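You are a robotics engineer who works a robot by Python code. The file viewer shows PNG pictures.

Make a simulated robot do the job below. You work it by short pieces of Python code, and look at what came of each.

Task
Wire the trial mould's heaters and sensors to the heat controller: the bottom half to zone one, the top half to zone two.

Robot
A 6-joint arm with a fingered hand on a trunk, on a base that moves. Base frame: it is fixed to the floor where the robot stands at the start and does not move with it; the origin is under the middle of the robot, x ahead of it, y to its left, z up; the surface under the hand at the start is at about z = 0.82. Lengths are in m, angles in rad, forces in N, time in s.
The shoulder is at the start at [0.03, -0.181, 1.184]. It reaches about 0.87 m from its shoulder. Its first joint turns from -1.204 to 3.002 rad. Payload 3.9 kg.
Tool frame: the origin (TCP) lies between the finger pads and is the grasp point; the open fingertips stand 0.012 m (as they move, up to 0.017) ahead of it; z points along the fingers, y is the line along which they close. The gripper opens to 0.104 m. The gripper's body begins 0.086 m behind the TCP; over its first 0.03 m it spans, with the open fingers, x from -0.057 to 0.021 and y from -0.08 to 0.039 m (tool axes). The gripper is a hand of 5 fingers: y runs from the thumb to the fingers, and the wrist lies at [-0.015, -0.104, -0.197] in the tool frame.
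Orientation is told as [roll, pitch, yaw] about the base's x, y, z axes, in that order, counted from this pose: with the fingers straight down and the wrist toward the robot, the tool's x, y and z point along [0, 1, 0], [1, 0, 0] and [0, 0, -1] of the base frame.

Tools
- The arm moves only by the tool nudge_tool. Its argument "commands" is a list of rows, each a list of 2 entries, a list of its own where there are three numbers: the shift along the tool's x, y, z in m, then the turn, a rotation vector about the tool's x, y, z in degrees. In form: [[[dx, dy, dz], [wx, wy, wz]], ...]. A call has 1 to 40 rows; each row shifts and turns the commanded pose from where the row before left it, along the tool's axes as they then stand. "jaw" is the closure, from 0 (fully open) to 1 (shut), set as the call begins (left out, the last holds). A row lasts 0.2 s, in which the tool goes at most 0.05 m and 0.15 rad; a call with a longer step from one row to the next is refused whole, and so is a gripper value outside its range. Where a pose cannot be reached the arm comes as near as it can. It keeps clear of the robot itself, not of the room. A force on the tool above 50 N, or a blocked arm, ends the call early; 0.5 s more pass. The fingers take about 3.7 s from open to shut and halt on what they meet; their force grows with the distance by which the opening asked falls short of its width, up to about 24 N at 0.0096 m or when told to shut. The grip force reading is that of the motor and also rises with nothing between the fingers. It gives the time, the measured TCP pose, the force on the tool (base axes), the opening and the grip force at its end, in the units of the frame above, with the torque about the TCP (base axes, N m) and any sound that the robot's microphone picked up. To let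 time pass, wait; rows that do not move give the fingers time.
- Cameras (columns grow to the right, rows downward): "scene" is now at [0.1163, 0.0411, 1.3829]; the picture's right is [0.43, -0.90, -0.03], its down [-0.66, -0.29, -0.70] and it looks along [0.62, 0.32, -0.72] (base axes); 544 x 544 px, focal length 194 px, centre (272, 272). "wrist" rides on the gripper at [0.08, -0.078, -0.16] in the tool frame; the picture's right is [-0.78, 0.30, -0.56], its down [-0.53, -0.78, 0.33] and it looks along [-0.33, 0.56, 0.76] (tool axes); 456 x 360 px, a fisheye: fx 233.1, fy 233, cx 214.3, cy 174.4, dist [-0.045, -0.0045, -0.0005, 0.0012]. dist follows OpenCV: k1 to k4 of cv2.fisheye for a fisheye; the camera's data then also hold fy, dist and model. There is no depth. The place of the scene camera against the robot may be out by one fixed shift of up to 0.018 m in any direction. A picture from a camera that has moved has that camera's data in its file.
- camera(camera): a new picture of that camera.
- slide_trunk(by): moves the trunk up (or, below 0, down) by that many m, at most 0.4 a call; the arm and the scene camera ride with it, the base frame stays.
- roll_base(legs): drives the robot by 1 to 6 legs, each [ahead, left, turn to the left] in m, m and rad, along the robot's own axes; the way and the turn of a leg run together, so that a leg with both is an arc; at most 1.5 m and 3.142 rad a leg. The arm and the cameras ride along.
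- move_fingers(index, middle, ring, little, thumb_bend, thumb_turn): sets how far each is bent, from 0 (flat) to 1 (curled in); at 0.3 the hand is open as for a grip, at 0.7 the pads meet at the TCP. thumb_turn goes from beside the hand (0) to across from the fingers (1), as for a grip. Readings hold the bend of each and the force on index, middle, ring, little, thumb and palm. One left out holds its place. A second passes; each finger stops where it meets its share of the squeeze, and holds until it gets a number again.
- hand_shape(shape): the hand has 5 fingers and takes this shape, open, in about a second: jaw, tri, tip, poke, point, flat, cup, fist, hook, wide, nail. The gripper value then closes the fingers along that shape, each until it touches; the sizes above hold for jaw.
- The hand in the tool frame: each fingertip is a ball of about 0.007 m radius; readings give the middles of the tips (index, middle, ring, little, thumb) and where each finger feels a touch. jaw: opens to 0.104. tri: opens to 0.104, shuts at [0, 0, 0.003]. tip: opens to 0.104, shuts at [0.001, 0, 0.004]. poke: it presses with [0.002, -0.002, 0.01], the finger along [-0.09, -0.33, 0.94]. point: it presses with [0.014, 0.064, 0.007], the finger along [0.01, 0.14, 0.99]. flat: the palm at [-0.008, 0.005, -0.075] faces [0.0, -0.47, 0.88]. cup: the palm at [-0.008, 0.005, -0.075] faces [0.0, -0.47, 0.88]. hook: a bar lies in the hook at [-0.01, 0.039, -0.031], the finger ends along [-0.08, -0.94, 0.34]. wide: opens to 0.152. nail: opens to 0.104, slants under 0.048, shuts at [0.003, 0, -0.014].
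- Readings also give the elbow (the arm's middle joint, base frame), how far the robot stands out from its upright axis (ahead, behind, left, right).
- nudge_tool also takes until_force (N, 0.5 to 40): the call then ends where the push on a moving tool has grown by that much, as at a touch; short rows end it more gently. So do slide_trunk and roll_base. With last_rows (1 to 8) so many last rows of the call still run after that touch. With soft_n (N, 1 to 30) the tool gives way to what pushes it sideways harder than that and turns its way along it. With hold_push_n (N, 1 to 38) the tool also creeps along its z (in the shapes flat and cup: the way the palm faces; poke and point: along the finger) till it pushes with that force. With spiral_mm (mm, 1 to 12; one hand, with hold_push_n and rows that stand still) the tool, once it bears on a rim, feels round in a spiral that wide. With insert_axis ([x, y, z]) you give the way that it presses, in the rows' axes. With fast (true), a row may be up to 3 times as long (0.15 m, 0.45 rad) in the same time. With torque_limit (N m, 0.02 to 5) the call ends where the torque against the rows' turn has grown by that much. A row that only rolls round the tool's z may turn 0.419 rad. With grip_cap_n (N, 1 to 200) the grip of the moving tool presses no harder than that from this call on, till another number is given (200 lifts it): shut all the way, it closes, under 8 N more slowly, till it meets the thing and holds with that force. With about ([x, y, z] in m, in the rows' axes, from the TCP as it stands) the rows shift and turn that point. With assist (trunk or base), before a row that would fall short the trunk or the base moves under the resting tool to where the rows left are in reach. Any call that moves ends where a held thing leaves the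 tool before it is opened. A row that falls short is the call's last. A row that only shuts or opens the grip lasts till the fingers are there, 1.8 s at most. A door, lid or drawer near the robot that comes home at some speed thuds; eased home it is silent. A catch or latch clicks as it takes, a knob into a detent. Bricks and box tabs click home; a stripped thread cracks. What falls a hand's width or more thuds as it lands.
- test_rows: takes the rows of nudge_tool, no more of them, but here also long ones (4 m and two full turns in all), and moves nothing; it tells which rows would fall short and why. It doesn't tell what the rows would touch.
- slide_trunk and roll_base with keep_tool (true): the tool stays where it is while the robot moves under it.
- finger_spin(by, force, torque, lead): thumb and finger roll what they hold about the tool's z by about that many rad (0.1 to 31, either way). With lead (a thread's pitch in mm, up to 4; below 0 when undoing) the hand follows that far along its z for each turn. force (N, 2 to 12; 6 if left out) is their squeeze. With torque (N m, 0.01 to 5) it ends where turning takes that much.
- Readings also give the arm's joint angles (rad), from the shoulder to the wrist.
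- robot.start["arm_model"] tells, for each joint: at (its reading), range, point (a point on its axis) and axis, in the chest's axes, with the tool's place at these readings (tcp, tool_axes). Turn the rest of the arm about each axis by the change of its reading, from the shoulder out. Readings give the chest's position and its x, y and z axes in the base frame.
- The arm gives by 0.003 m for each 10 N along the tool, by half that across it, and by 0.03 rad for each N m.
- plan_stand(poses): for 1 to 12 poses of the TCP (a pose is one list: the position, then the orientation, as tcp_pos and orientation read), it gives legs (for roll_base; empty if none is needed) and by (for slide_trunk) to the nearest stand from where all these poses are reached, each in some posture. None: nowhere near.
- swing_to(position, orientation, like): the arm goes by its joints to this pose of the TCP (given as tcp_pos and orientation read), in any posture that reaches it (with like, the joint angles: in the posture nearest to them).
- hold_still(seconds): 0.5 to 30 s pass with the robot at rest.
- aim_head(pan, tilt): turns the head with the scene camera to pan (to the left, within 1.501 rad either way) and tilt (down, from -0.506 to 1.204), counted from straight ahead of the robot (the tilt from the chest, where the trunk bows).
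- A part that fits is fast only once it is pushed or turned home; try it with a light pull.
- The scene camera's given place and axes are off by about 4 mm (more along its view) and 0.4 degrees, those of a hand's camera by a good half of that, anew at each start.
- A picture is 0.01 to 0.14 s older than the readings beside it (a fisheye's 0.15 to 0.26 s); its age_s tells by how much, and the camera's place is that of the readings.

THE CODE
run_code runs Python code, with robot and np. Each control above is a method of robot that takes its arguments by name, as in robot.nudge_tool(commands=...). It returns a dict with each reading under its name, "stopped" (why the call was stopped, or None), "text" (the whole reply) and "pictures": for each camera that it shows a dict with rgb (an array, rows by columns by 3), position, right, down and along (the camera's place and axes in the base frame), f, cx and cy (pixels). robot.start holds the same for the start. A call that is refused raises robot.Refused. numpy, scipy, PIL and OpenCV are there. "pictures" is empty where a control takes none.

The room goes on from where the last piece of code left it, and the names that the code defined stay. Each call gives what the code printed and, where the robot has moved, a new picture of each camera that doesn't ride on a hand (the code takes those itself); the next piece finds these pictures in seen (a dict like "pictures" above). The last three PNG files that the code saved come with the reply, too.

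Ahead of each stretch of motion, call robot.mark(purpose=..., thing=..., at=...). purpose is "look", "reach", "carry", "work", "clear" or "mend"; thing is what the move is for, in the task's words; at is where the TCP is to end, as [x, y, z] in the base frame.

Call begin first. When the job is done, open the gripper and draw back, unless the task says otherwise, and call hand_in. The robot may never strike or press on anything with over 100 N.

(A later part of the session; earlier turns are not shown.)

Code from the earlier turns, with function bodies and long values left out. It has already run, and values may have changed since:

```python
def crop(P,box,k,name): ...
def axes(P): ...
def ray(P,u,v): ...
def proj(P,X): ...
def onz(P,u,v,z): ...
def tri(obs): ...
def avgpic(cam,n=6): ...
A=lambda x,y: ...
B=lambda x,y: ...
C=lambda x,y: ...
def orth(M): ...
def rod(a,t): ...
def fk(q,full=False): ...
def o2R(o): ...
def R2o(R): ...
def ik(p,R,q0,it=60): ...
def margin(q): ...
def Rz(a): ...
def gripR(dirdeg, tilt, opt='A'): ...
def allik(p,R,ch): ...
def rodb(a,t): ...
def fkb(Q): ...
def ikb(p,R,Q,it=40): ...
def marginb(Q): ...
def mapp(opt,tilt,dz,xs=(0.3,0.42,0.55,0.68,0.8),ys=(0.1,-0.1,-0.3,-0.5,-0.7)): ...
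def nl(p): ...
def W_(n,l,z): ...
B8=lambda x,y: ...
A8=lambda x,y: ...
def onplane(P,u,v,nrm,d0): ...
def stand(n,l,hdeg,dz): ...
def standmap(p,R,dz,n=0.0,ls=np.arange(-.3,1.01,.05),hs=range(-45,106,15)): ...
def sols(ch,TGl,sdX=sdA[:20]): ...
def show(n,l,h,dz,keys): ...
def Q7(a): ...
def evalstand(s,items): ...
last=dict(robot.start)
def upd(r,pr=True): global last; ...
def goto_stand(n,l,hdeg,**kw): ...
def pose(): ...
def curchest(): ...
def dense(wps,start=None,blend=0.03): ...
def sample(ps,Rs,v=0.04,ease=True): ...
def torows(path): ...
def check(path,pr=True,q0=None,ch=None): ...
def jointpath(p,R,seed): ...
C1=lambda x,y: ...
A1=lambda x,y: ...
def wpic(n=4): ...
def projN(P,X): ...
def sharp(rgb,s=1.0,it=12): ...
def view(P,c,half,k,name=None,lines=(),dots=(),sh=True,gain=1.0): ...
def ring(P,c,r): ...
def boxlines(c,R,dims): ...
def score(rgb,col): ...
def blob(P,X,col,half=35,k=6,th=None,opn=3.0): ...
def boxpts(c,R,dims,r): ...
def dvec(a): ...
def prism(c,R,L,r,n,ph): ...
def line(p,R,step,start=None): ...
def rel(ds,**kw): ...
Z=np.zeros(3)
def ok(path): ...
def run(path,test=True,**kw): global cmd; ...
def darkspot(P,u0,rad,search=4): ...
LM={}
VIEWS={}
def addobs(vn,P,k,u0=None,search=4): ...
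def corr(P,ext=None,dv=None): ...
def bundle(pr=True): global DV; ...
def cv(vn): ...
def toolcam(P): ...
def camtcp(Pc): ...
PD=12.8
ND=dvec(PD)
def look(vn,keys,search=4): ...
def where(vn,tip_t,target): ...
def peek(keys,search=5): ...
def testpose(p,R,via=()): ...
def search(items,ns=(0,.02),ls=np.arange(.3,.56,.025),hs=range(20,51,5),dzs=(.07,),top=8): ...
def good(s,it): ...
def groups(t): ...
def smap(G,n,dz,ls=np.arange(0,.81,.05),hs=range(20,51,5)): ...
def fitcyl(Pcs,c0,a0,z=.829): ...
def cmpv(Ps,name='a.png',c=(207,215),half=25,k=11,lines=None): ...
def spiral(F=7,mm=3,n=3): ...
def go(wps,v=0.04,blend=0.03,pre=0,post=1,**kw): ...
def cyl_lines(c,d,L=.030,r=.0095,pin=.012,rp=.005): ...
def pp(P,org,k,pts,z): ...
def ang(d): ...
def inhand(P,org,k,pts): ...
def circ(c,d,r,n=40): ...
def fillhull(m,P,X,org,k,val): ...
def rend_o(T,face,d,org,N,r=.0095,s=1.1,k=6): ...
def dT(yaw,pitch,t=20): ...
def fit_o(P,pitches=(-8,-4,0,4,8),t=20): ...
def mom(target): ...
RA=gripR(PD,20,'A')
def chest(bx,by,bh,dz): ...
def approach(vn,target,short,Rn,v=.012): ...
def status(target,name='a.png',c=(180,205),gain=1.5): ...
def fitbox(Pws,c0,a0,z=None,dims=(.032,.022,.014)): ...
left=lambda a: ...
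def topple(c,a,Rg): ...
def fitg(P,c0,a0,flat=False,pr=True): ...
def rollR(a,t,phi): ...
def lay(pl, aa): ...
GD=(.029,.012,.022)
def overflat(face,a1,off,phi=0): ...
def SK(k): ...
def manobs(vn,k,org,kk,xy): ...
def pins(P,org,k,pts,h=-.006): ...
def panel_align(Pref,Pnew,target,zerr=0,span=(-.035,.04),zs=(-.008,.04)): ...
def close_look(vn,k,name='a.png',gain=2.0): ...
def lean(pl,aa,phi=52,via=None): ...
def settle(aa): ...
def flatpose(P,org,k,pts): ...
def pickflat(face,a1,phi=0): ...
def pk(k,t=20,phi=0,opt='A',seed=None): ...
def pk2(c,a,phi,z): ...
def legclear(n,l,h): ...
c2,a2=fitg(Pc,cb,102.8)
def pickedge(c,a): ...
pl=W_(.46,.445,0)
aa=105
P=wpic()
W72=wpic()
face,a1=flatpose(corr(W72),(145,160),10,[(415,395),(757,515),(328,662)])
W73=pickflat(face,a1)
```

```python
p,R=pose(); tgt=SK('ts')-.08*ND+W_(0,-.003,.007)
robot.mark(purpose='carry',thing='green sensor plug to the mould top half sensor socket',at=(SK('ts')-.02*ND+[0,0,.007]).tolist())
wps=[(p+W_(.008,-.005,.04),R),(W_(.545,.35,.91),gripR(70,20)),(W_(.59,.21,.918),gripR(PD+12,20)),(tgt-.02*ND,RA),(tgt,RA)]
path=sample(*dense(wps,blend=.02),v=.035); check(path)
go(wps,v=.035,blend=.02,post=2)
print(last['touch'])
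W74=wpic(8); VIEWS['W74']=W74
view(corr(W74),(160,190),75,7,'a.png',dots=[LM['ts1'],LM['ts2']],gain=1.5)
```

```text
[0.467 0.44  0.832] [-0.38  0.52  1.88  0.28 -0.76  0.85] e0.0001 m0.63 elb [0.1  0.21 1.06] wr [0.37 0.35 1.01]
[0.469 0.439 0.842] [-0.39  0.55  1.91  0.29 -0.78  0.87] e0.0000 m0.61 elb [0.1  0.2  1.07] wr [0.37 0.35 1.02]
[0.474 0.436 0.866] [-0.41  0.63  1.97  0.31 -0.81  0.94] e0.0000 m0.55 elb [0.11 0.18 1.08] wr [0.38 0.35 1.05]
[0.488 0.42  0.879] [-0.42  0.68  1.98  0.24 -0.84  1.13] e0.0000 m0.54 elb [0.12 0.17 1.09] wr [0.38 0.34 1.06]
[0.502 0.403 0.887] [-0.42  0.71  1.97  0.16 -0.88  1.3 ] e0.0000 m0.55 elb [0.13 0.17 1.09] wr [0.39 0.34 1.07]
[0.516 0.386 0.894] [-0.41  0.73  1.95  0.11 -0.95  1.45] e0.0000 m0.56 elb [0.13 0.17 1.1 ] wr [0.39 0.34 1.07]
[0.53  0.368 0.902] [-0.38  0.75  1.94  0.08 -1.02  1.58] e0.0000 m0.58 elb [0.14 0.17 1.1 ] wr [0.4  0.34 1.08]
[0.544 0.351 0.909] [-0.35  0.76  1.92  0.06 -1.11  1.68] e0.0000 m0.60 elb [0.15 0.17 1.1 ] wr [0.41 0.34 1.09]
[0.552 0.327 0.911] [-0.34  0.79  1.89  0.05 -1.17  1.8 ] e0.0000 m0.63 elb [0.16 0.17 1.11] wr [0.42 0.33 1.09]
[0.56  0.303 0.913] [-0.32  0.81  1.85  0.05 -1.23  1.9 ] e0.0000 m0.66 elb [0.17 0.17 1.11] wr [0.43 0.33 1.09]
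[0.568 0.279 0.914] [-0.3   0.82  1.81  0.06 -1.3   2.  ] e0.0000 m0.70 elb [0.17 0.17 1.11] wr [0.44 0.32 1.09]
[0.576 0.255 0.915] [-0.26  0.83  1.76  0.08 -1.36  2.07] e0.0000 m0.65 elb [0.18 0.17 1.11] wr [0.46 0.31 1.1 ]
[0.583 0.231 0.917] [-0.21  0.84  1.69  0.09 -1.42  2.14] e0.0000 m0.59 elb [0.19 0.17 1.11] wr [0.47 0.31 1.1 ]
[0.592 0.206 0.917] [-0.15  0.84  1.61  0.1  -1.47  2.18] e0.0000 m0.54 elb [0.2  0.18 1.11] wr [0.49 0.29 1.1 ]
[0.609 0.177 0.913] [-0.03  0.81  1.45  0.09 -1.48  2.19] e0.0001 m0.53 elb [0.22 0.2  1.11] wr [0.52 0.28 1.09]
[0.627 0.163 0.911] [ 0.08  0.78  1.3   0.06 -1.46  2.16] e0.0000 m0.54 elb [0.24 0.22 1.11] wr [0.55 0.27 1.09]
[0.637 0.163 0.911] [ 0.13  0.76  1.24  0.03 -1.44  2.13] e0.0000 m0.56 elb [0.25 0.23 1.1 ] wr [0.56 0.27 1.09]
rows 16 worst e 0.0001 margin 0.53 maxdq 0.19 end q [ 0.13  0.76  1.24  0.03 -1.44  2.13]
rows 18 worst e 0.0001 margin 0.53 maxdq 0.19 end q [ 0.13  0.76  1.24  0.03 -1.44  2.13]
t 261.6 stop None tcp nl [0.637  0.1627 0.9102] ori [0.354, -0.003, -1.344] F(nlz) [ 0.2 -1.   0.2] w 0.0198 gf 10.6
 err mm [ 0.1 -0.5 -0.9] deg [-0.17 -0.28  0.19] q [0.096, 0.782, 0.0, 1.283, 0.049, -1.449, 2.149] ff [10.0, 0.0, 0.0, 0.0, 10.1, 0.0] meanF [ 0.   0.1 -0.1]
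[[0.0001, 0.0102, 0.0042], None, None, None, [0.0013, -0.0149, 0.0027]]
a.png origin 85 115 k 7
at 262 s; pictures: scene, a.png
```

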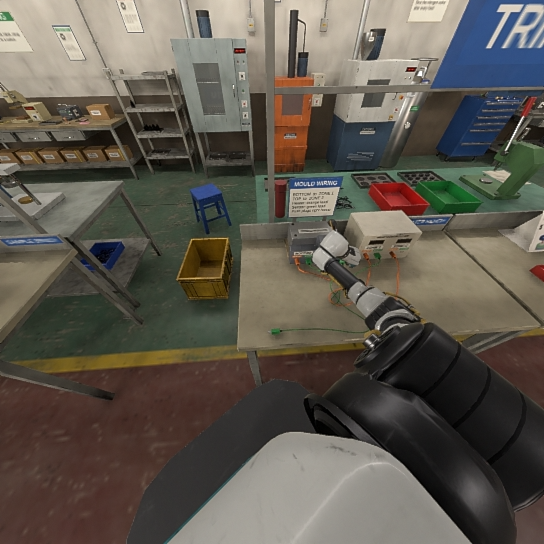

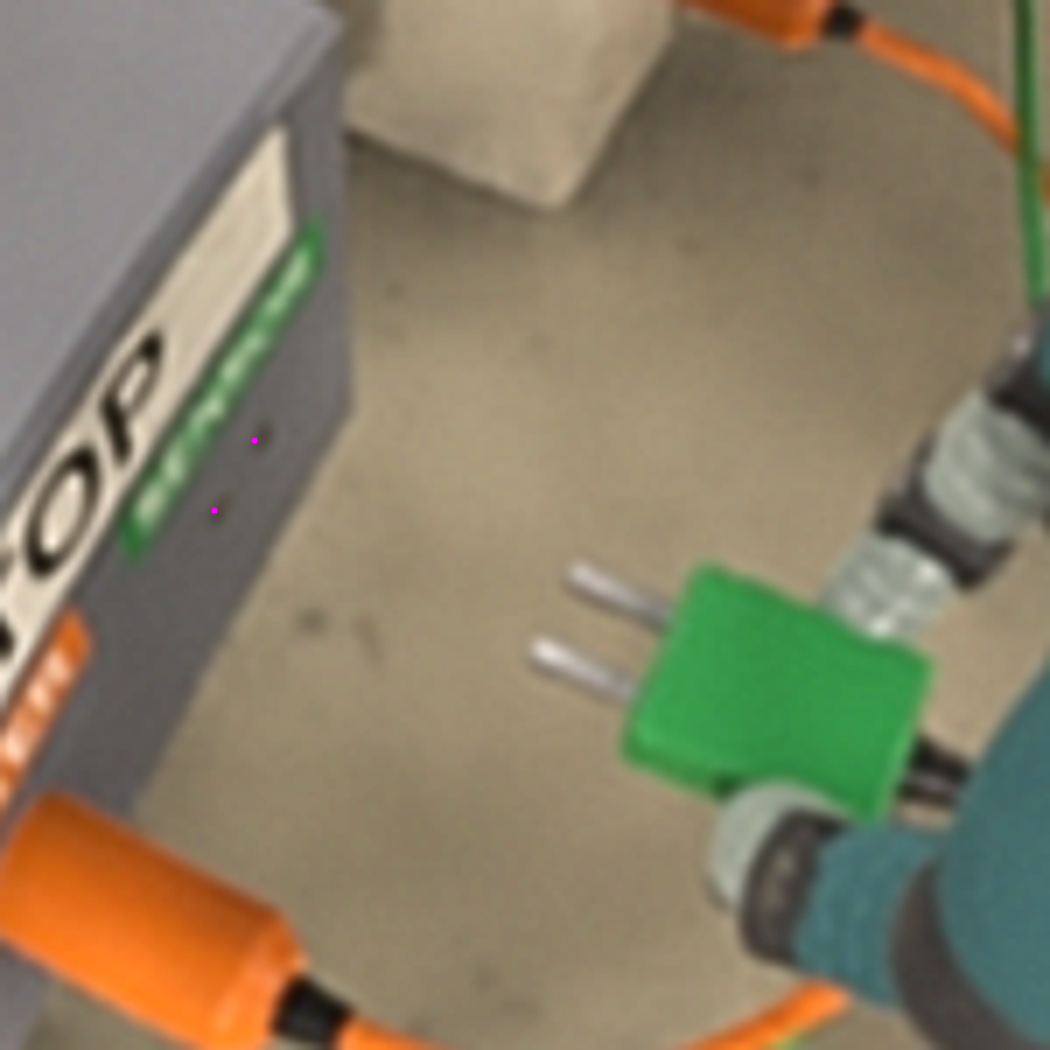

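```python
view(corr(W74),(120,183),25,18,'a.png',gain=2.0)
view(corr(W74),(195,210),50,10,'b.png',gain=1.4)
print(pins(W73,(145,160),10,[(192,395),(143,505),(770,690)]))
```

```text
a.png origin 95 158 k 18
b.png origin 145 160 k 10
tip [ 0.0342 -0.0061  0.0188] spacing 0.011013357575556874 yaw -0.6200842334239528
(array([ 0.0342, -0.0061,  0.0188]), np.float64(-0.6200842334239528))
at 262 s; pictures: a.png, b.png
```

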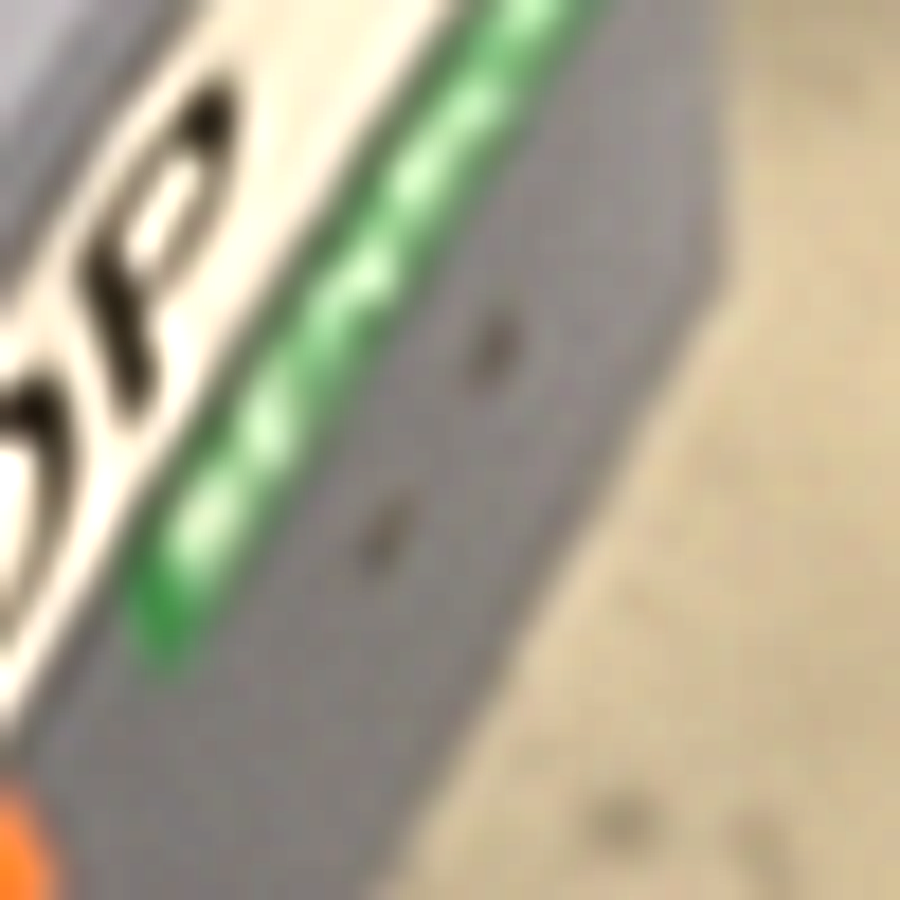

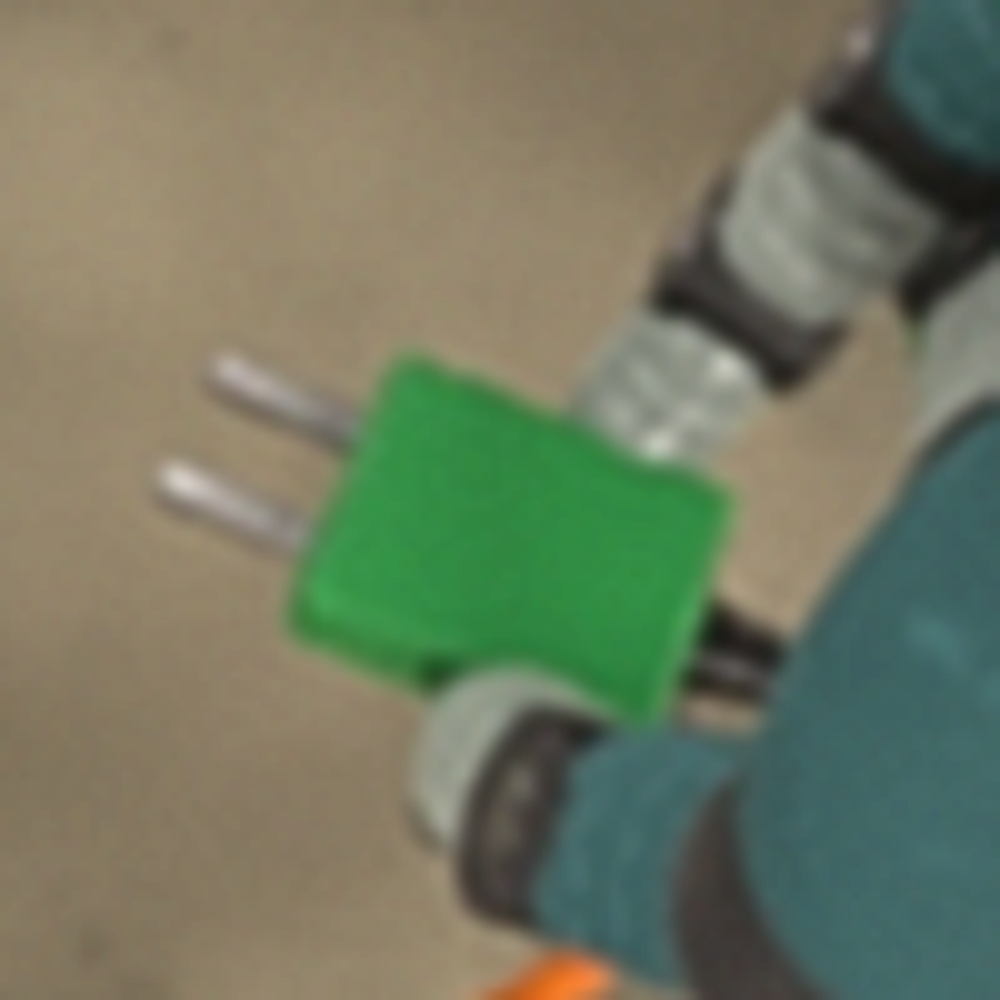

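```python
manobs('W74','ts1',(95,158),18,(386,531)); manobs('W74','ts2',(95,158),18,(493,348)); bundle(False); print(nl(SK('ts')))
tip_t,yw=pins(W74,(145,160),10,[(210,366),(159,476),(790,680)],h=-.0065)
approach('W74',SK('ts')+[0,0,.0005],.007,gripR(PD+yw,20,'A'))
W75,e=close_look('W74','ts')
```

```text
rms px 0.08 max 0.53 ew [1.5841 2.3742 1.623  0.9163 2.1167 3.1558] sd [0.24 0.24 0.22 0.42 0.32 0.33] es [-0.1341 -1.4013  6.082  -0.1396 -5.918  -2.4147]
[0.7167 0.1652 0.904 ]
tip [ 0.0339 -0.0029  0.0193] spacing 0.011234357043096756 yaw 0.9775270889585256
rows 7 worst e 0.0002 margin 0.56 maxdq 0.08 end q [ 0.3   0.71  1.04 -0.05 -1.35  2.03]
t 263.1 stop None tcp nl [0.6711 0.1619 0.911 ] ori [0.347, 0.001, -1.33] F(nlz) [0.3 0.2 0.8] w 0.0191 gf 10.5
 err mm [-1.4 -0.3 -0. ] deg [0.06 0.12 0.02] q [0.293, 0.724, 0.0, 1.056, -0.035, -1.363, 2.035] ff [10.1, 0.0, 0.1, 0.1, 10.2, 0.0] meanF [-0.1 -0.1 -0.3]
align [-0.9704 -0.0005 -0.0017]
cam [-6.4  0.9  1.3] read [-7.2 -0.1  0.4] aligned [-6.9 -0.8  0.8]
a.png origin 140 170 k 14
at 263 s; pictures: scene, a.png
```

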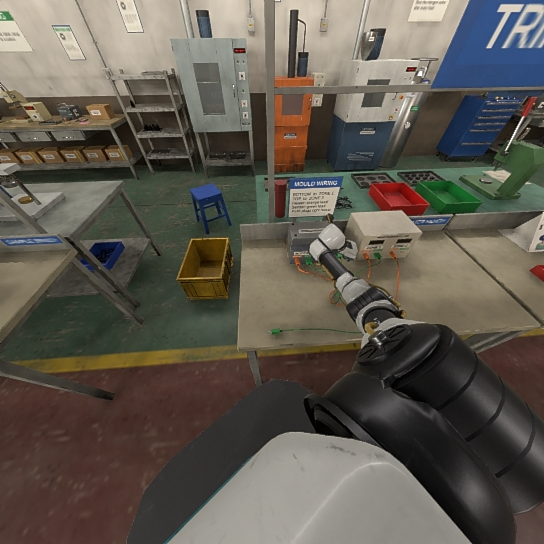

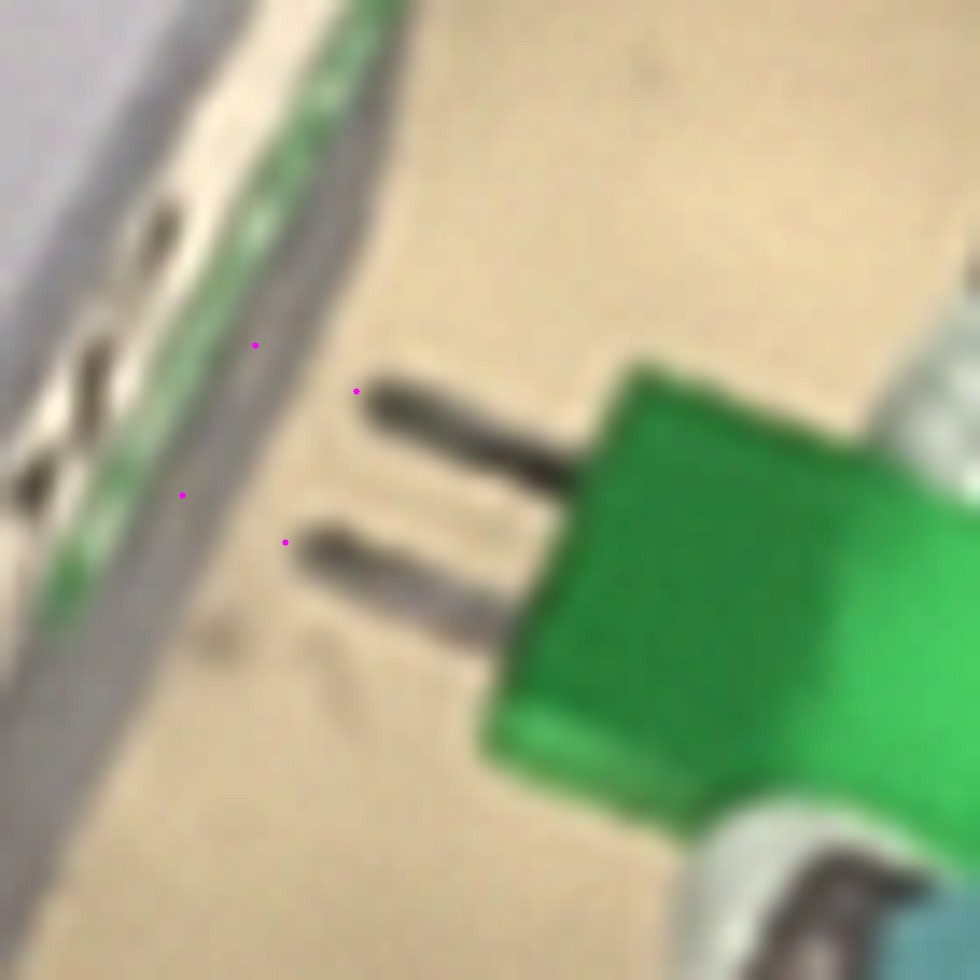

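```python
robot.mark(purpose='work',thing='push sensor plug into the mould top half sensor socket',at=(pose()[0]+.021*ND).tolist())
r=rel([.0015*ND+W_(0,.0002,0)]+[.0015*ND]*12+[Z],until_force=5)
P=status(SK('ts'))
```

```text
t 266.1 stop stopped in row 13: the force on the tool changed by as much as was asked; the commanded pose now lies on the row's line, as far along as the tool got tcp nl [0.6861 0.1627 0.9111] ori [0.346, 0.0, -1.333] F(nlz) [-0.5 -0.5 -0.5] w 0.0174 gf 24.4
 err mm [-4.5  0.9  0.1] deg [-0.06  0.06 -0.17] q [0.38, 0.698, 0.0, 0.944, -0.08, -1.316, 2.002] ff [22.2, 0.0, 0.0, 0.1, 21.6, 0.0] 
 !! stopped in row 13: the force on the tool changed by as much as was asked; the commanded pose now lies on the row's line, as far along as the tool got
tip-socket cam [ 8.   1.4 -0.9] read [7.8 0.6 0.4] [[0.0009, 0.0105, 0.0046], None, None, None, [0.0011, -0.0138, 0.0032]] [-0.02, -0.01, -0.04]
a.png origin 140 165 k 13
at 266 s; pictures: scene, a.png
```

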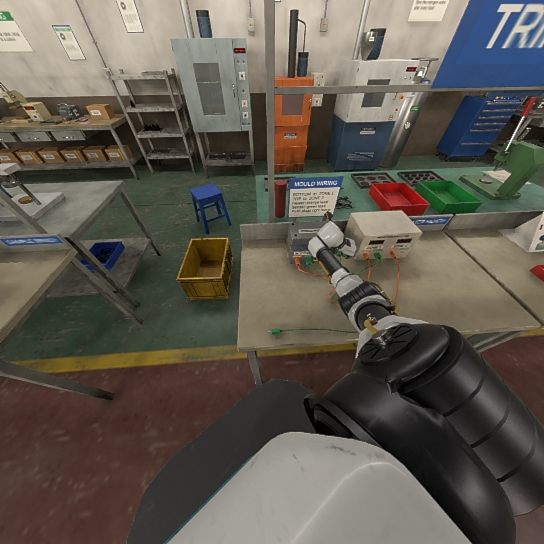

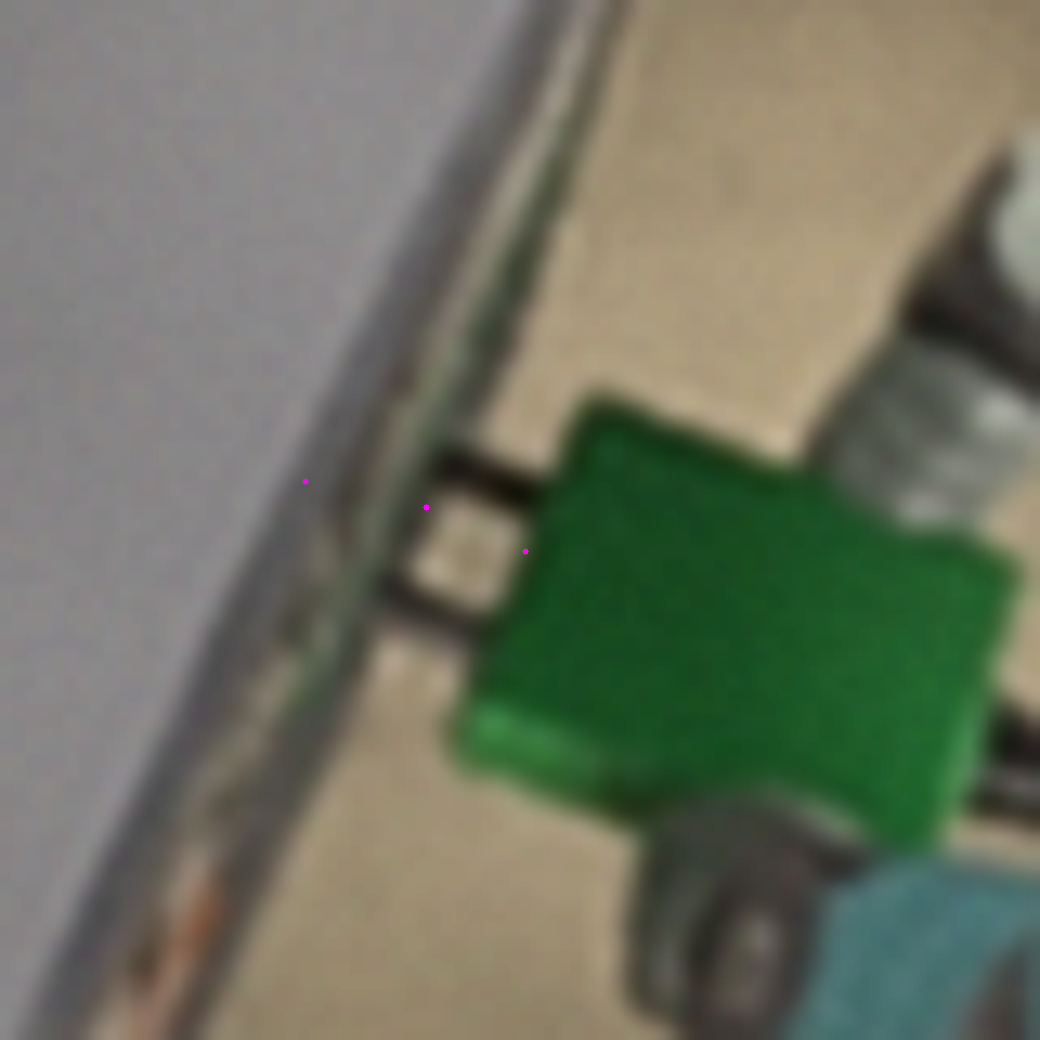

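```python
r=rel([W_(.002,0,0)]*3+[W_(.002,.0005,0)]*5+[Z,Z],until_force=20)
P=status(SK('ts'))
```

```text
t 268.3 stop None tcp nl [0.6991 0.1645 0.9108] ori [0.34, -0.001, -1.334] F(nlz) [-9.4 -1.   2.1] w 0.0169 gf 23.8
 err mm [-3.  -0.7 -0.3] deg [-0.06  0.34 -0.06] q [0.487, 0.672, 0.0, 0.796, -0.136, -1.255, 1.97] ff [22.9, 0.0, 0.1, 0.0, 22.5, 0.1] meanF [-9.6 -0.6  1.7]
tip-socket cam [20.4  0.4 -1.4] read [20.8  2.4 -0.1] [[0.0004, 0.0114, 0.0042], None, None, None, [-0.0013, -0.0131, 0.0016]] [-0.02, 0.05, -0.01]
a.png origin 140 165 k 13
at 268 s; pictures: scene, a.png
```

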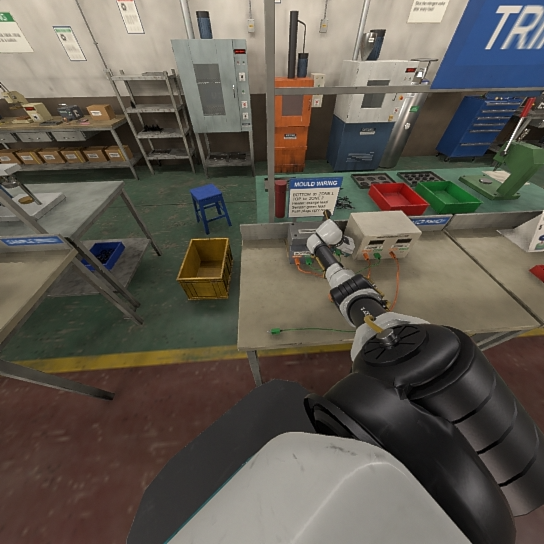

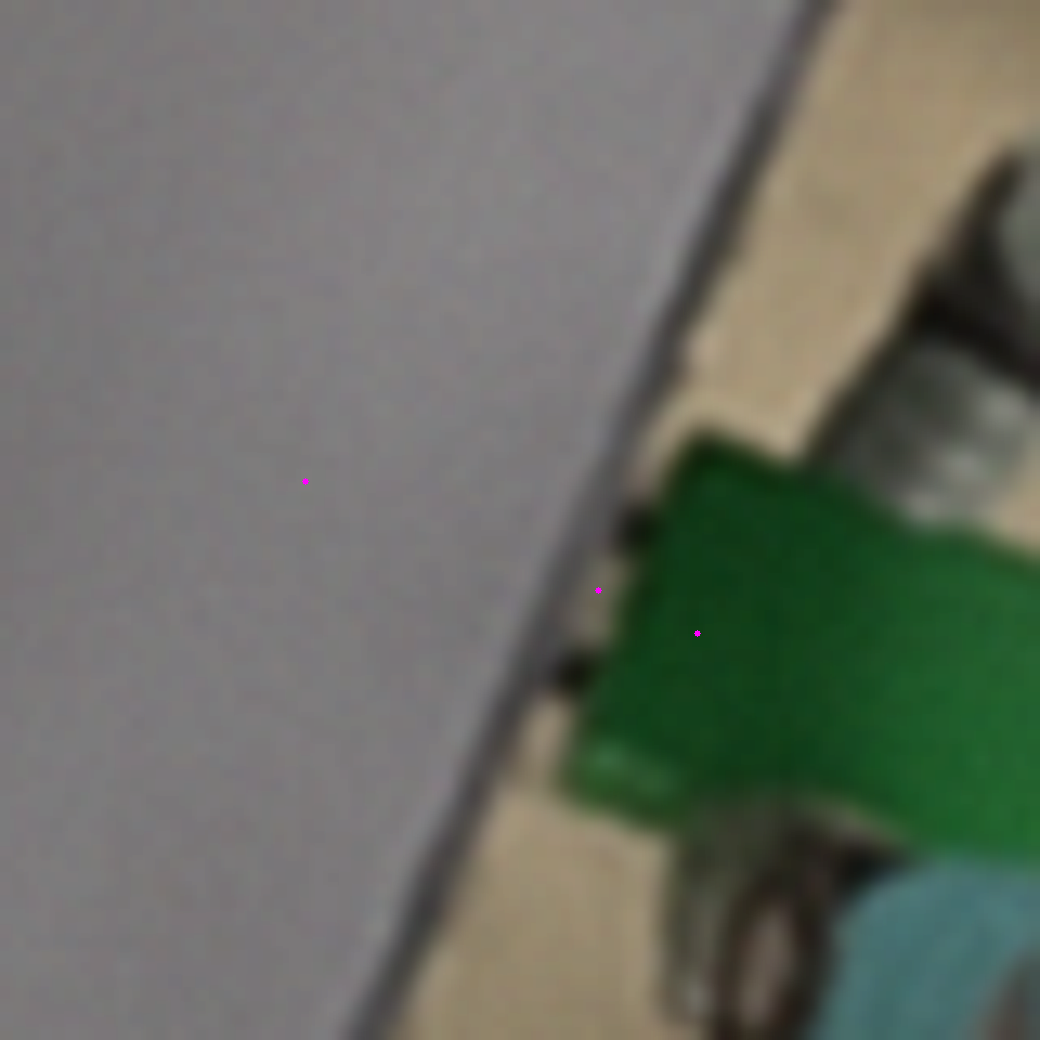

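```python
r=rel([W_(.0035,.0005,.0003)]*2+[Z],until_force=14)
P=status(SK('ts'),c=(195,210))
```

```text
t 269.5 stop None tcp nl [0.7037 0.1642 0.911 ] ori [0.336, -0.002, -1.338] F(nlz) [-15.   -1.1   1.5] w 0.0162 gf 24.0
 err mm [-2.5 -1.4 -0.4] deg [-0.06  0.23 -0.23] q [0.543, 0.66, 0.0, 0.719, -0.164, -1.227, 1.96] ff [23.4, 0.0, 0.0, 0.1, 23.3, 0.0] 
 !! heard: snap
tip-socket cam [23.8  0.9 -1.6] read [25.3  1.8 -0. ] [[0.0005, 0.0104, 0.0045], None, None, None, [-0.0035, -0.0124, 0.0013]] [0.0, 0.06, -0.16]
a.png origin 155 170 k 13
at 269 s; pictures: scene, a.png
```

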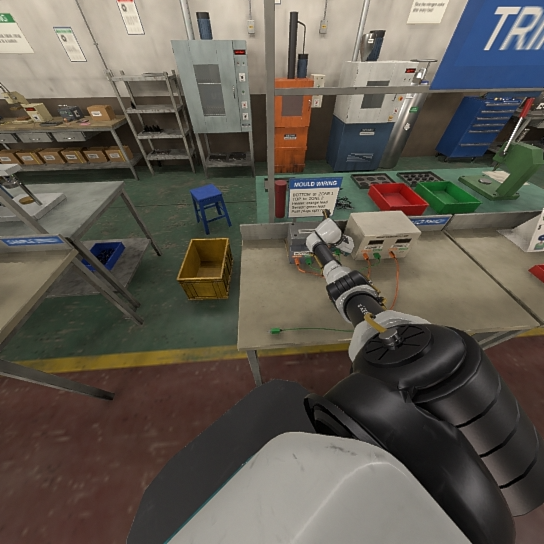

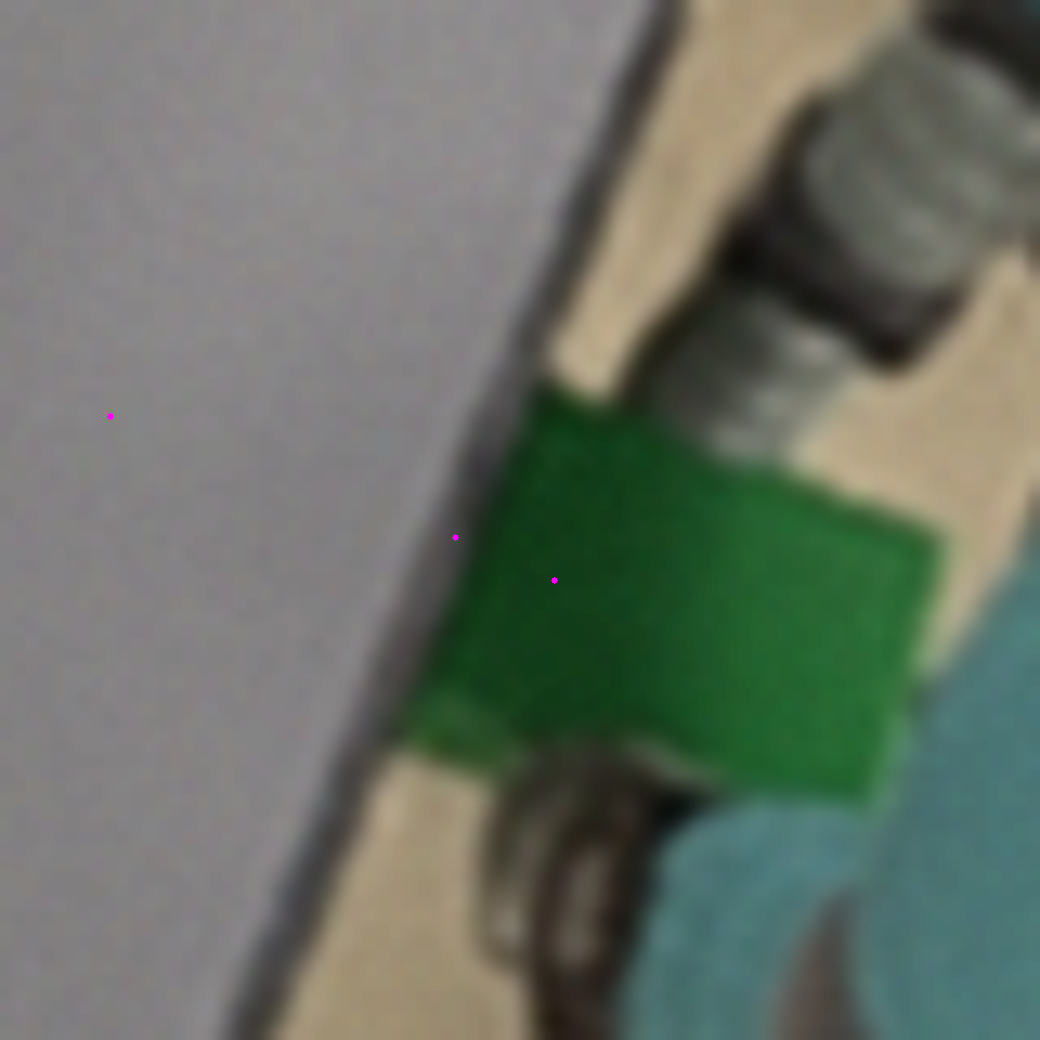

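```python
robot.mark(purpose='work',thing='light pull on the mould top sensor plug',at=(pose()[0]-.013*ND).tolist())
r=rel([W_(-.004,-.0006,0)]*3+[W_(-.0015,0,0),Z,Z,Z])
P=status(SK('ts'),c=(195,210))
```

```text
t 270.9 stop None tcp nl [0.6989 0.1641 0.9109] ori [0.35, -0.002, -1.333] F(nlz) [ 4.9 -2.6  0. ] w 0.0166 gf 24.0
 err mm [ 8.7  1.7 -0.1] deg [-0.   -0.8   0.29] q [0.457, 0.677, 0.0, 0.845, -0.124, -1.271, 1.984] ff [23.6, 0.0, 0.1, 0.0, 21.4, 0.0] meanF [ 4.8 -2.2 -0.4]
tip-socket cam [21.2  1.3  0.3] read [20.6  1.9  0.4] [[0.0024, 0.0105, 0.0049], None, None, None, [0.0, -0.0138, 0.0019]] [-0.03, -0.02, -0.01]
a.png origin 155 170 k 13
at 271 s; pictures: scene, a.png
```

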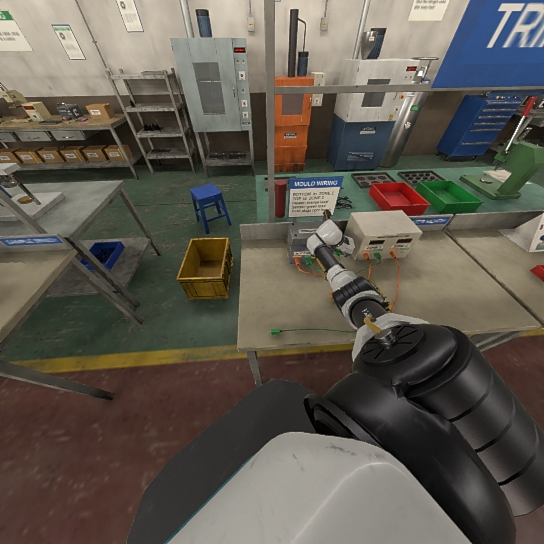

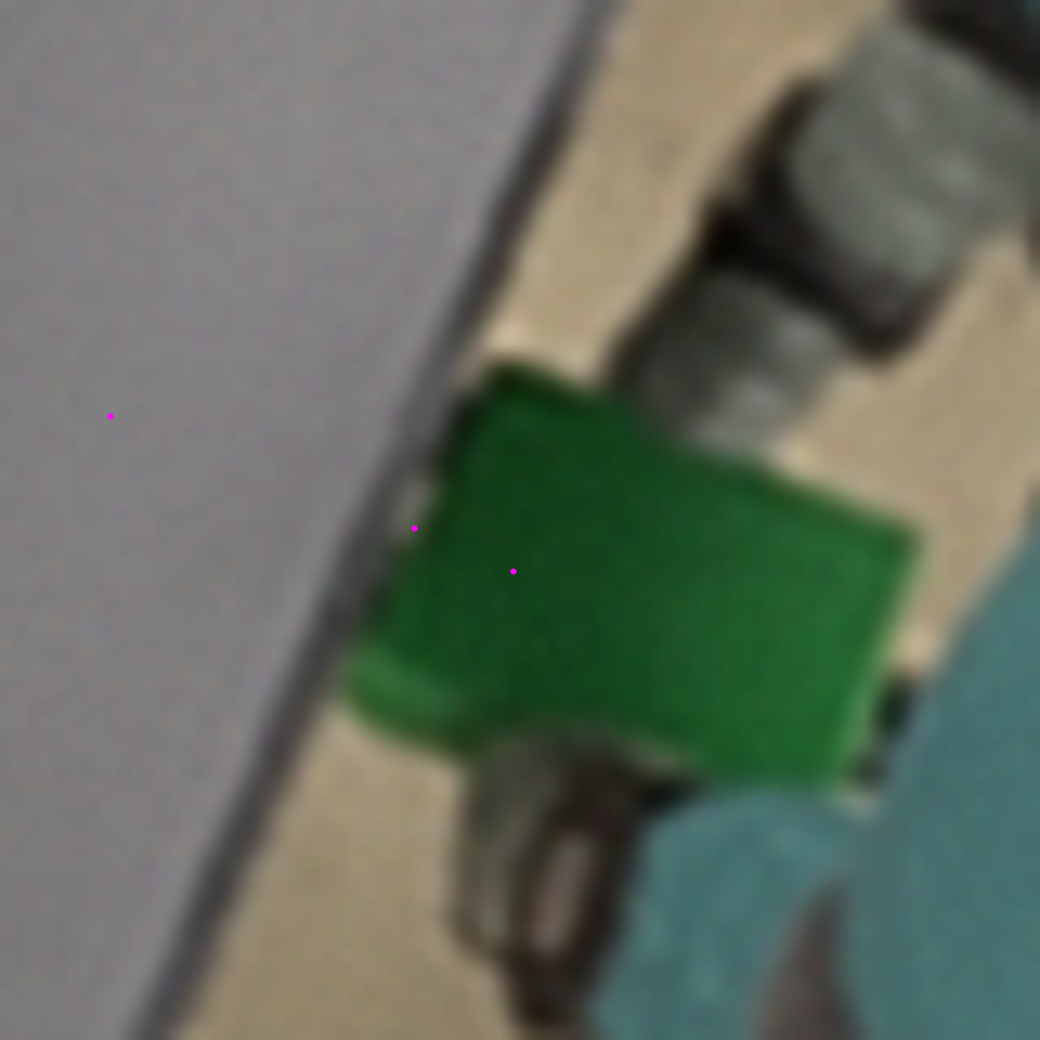

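```python
p,R=pose()
robot.mark(purpose='clear',thing='mould top sensor plug',at=(p-.018*ND+[0,0,.04]).tolist())
rel([W_(.003,-.0008,0),W_(.003,0,0)])
rel([Z,-.001*ND],jaw=.68)
P=wpic(); view(corr(P),(195,210),40,13,'b.png',gain=1.5)
S=avgpic('scene'); Sc=corr(S); view(S,(335,295),80,6,'a.png',gain=1.2)
c2s,a2s=fitg(Sc,c2,a2); fitg(Sc,c2,a2,True)
```

```text
t 271.8 stop None tcp nl [0.7025 0.1636 0.9099] ori [0.345, 0.003, -1.334] F(nlz) [-2.  -0.3 -0.2] w 0.0175 gf 12.6
 err mm [-2.4  0.3 -1. ] deg [ 0.29  0.29 -0.06] q [0.489, 0.674, 0.0, 0.799, -0.133, -1.253, 1.97] ff [15.1, 0.0, 0.0, 0.0, 15.2, 0.0] 
t 274.0 stop None tcp nl [0.7012 0.1631 0.9106] ori [0.347, 0.001, -1.334] F(nlz) [-0.9  0.3  0. ] w 0.0367 gf 0.1
 err mm [-0.4 -0.5  0.7] deg [-0.11 -0.11 -0.  ] q [0.48, 0.677, 0.0, 0.815, -0.127, -1.26, 1.972] ff [0.0, 0.0, 0.1, 0.0, 0.0, 0.0] 
b.png origin 155 170 k 13
a.png origin 255 215 k 6
fit [0.3708 0.4869 0.831 ] 101.82907980891152 rms 0.24
fit [0.3731 0.4866 0.826 ] 107.19345222377775 rms 0.44
at 274 s; pictures: scene, b.png, a.png
```

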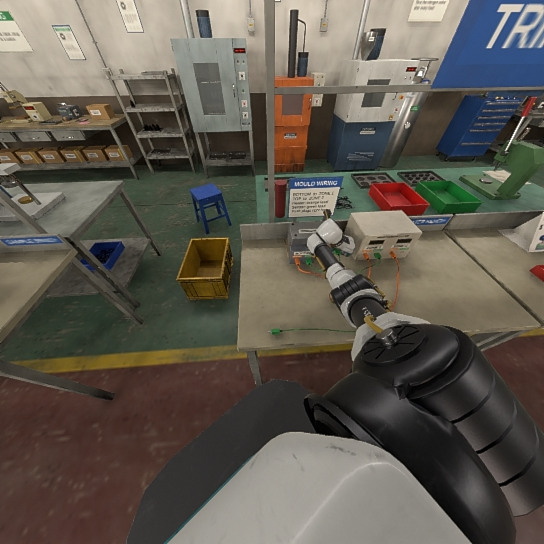

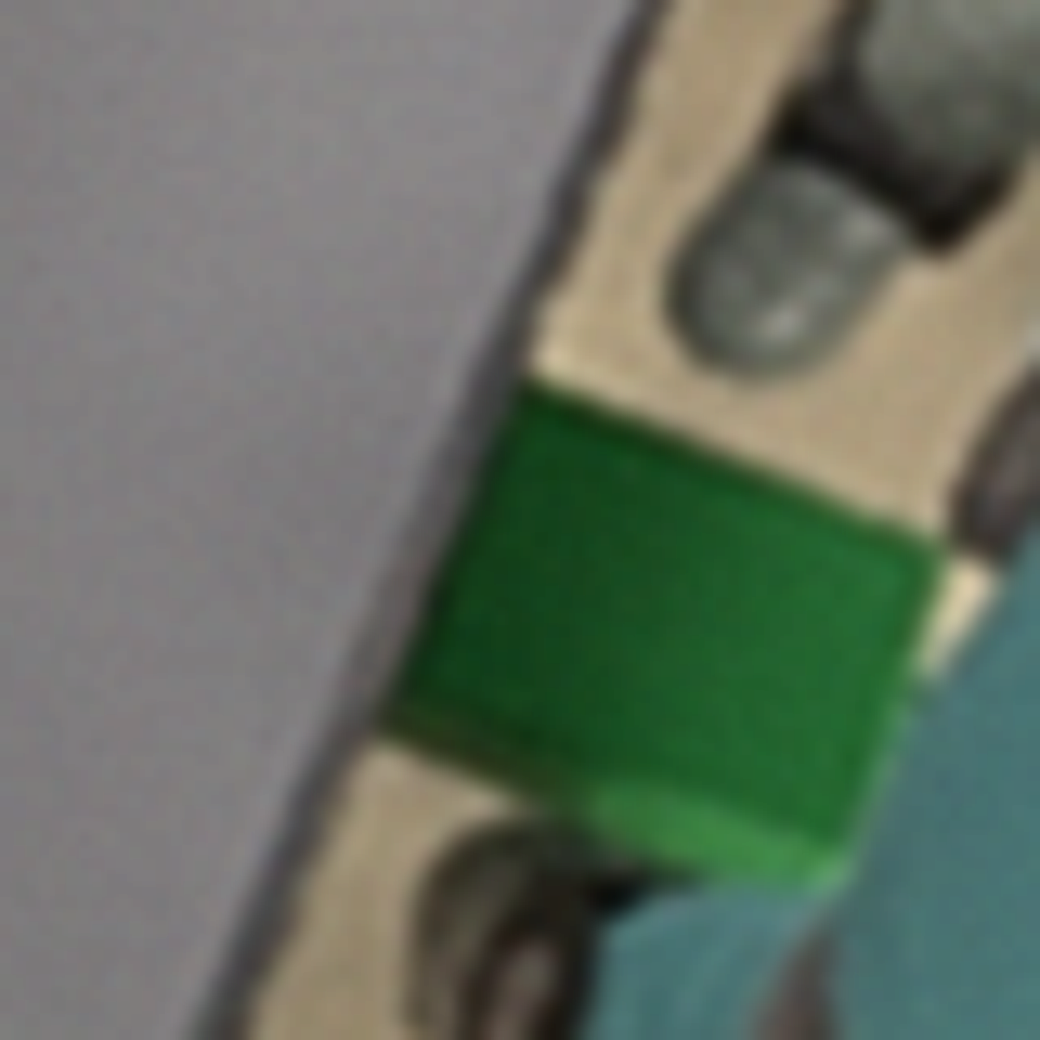

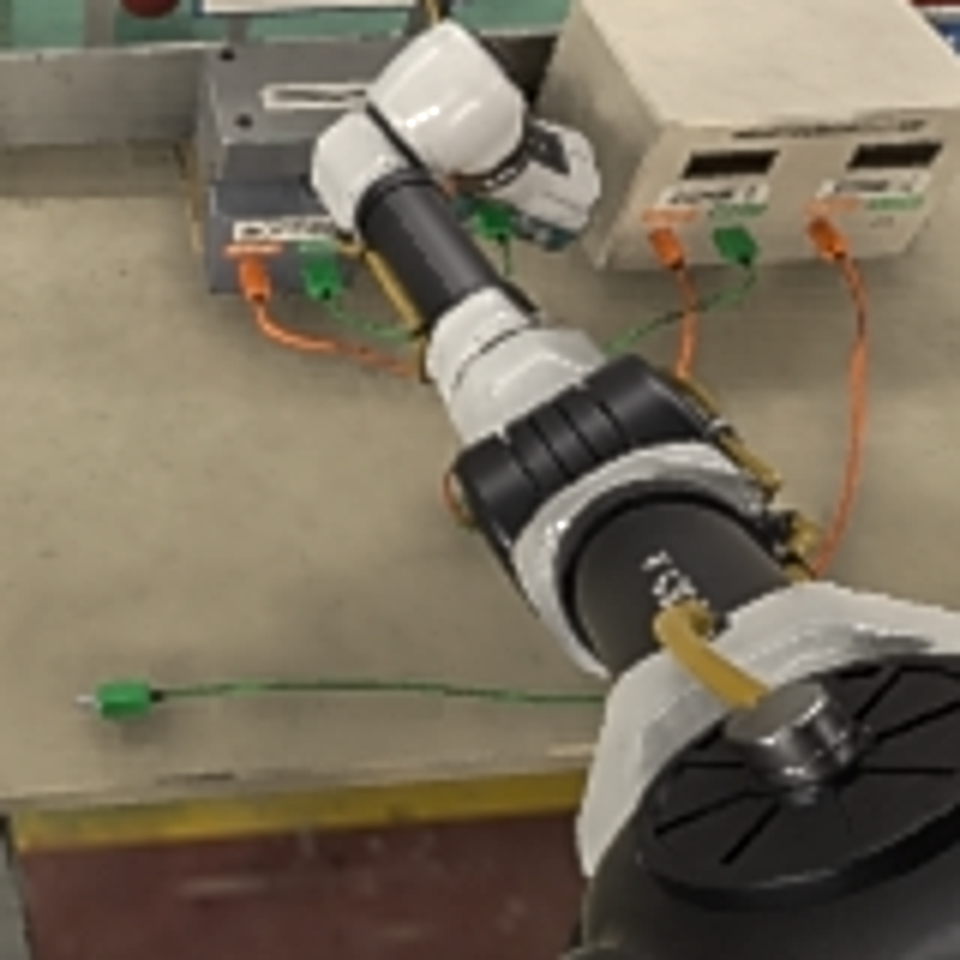

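```python
p,R=pose(); ph,Rh,_=pk2(c2-.006*dvec(105),105,0,.866)
robot.mark(purpose='reach',thing='free plug of the top sensor lead',at=np.r_[c2[:2],.84].tolist())
wps=[(p-.022*ND+[0,0,.04],R),(W_(.60,.24,.945),gripR(PD+20,20)),(W_(.46,.40,.91),gripR(85,20)),(ph+W_(.015,-.015,.015),Rh),(ph,Rh)]
path=sample(*dense(wps,blend=.02),v=.045); check(path)
go(wps,v=.045,blend=.02,post=1)
W76=wpic(); Pc=corr(W76)
view(Pc,(190,220),50,10,'a.png',lines=boxlines(c2,Rz(np.radians(105)),GD),gain=1.4)
```

```text
[0.701 0.163 0.911] [ 0.5   0.67  0.78 -0.14 -1.24  1.97] e0.0000 m0.74 elb [0.31 0.3  1.12] wr [0.62 0.27 1.09]
[0.695 0.163 0.922] [ 0.44  0.69  0.89 -0.1  -1.31  1.98] e0.0000 m0.70 elb [0.3  0.29 1.12] wr [0.61 0.27 1.1 ]
[0.678 0.165 0.948] [ 0.32  0.76  1.12 -0.01 -1.44  2.  ] e0.0001 m0.57 elb [0.29 0.25 1.12] wr [0.6  0.27 1.13]
[0.646 0.196 0.948] [ 0.09  0.81  1.42  0.08 -1.48  2.04] e0.0000 m0.52 elb [0.25 0.22 1.11] wr [0.55 0.29 1.13]
[0.613 0.227 0.946] [-0.09  0.86  1.64  0.13 -1.48  2.08] e0.0002 m0.53 elb [0.22 0.18 1.12] wr [0.51 0.3  1.13]
[0.587 0.254 0.942] [-0.23  0.89  1.79  0.13 -1.43  2.09] e0.0001 m0.58 elb [0.2  0.16 1.13] wr [0.47 0.32 1.12]
[0.566 0.279 0.936] [-0.33  0.9   1.89  0.11 -1.36  2.07] e0.0000 m0.63 elb [0.18 0.15 1.13] wr [0.44 0.32 1.12]
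[0.544 0.303 0.931] [-0.41  0.9   1.96  0.08 -1.29  2.03] e0.0000 m0.55 elb [0.17 0.14 1.14] wr [0.41 0.33 1.11]
[0.523 0.328 0.926] [-0.47  0.87  2.03  0.04 -1.22  1.96] e0.0001 m0.49 elb [0.15 0.14 1.14] wr [0.39 0.34 1.11]
[0.502 0.352 0.92 ] [-0.52  0.83  2.07  0.   -1.15  1.85] e0.0001 m0.44 elb [0.14 0.14 1.13] wr [0.37 0.34 1.1 ]
[0.48  0.377 0.915] [-0.54  0.76  2.12 -0.02 -1.09  1.71] e0.0001 m0.40 elb [0.12 0.15 1.12] wr [0.35 0.35 1.1 ]
[0.458 0.402 0.909] [-0.55  0.68  2.15 -0.02 -1.03  1.54] e0.0001 m0.36 elb [0.1  0.16 1.1 ] wr [0.33 0.36 1.09]
[0.428 0.429 0.899] [-0.56  0.54  2.18 -0.02 -0.99  1.31] e0.0001 m0.33 elb [0.06 0.18 1.08] wr [0.31 0.37 1.08]
[0.398 0.457 0.889] [-0.56  0.4   2.21  0.01 -0.96  1.05] e0.0001 m0.30 elb [0.03 0.21 1.06] wr [0.29 0.38 1.07]
[0.378 0.476 0.877] [-0.55  0.27  2.21  0.01 -0.95  0.88] e0.0000 m0.30 elb [0.   0.24 1.05] wr [0.28 0.39 1.06]
[0.37  0.484 0.869] [-0.55  0.2   2.2  -0.02 -0.94  0.83] e0.0000 m0.31 elb [-0.01  0.26  1.05] wr [0.27 0.4  1.05]
rows 15 worst e 0.0002 margin 0.30 maxdq 0.30 end q [-0.55  0.2   2.2  -0.02 -0.94  0.83]
rows 16 worst e 0.0002 margin 0.30 maxdq 0.30 end q [-0.55  0.2   2.2  -0.02 -0.94  0.83]
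t 278.2 stop None tcp nl [0.3695 0.4827 0.8689] ori [0.353, 0.004, 0.264] F(nlz) [-0.5  0.5  0.5] w 0.0367 gf 0.1
 err mm [-0.6 -1.1 -0.1] deg [0.22 0.24 0.13] q [-0.559, 0.222, 0.0, 2.208, -0.005, -0.941, 0.843] ff [0.1, 0.1, 0.0, 0.0, 0.0, 0.0] 
a.png origin 140 170 k 10
at 278 s; pictures: scene, a.png
```

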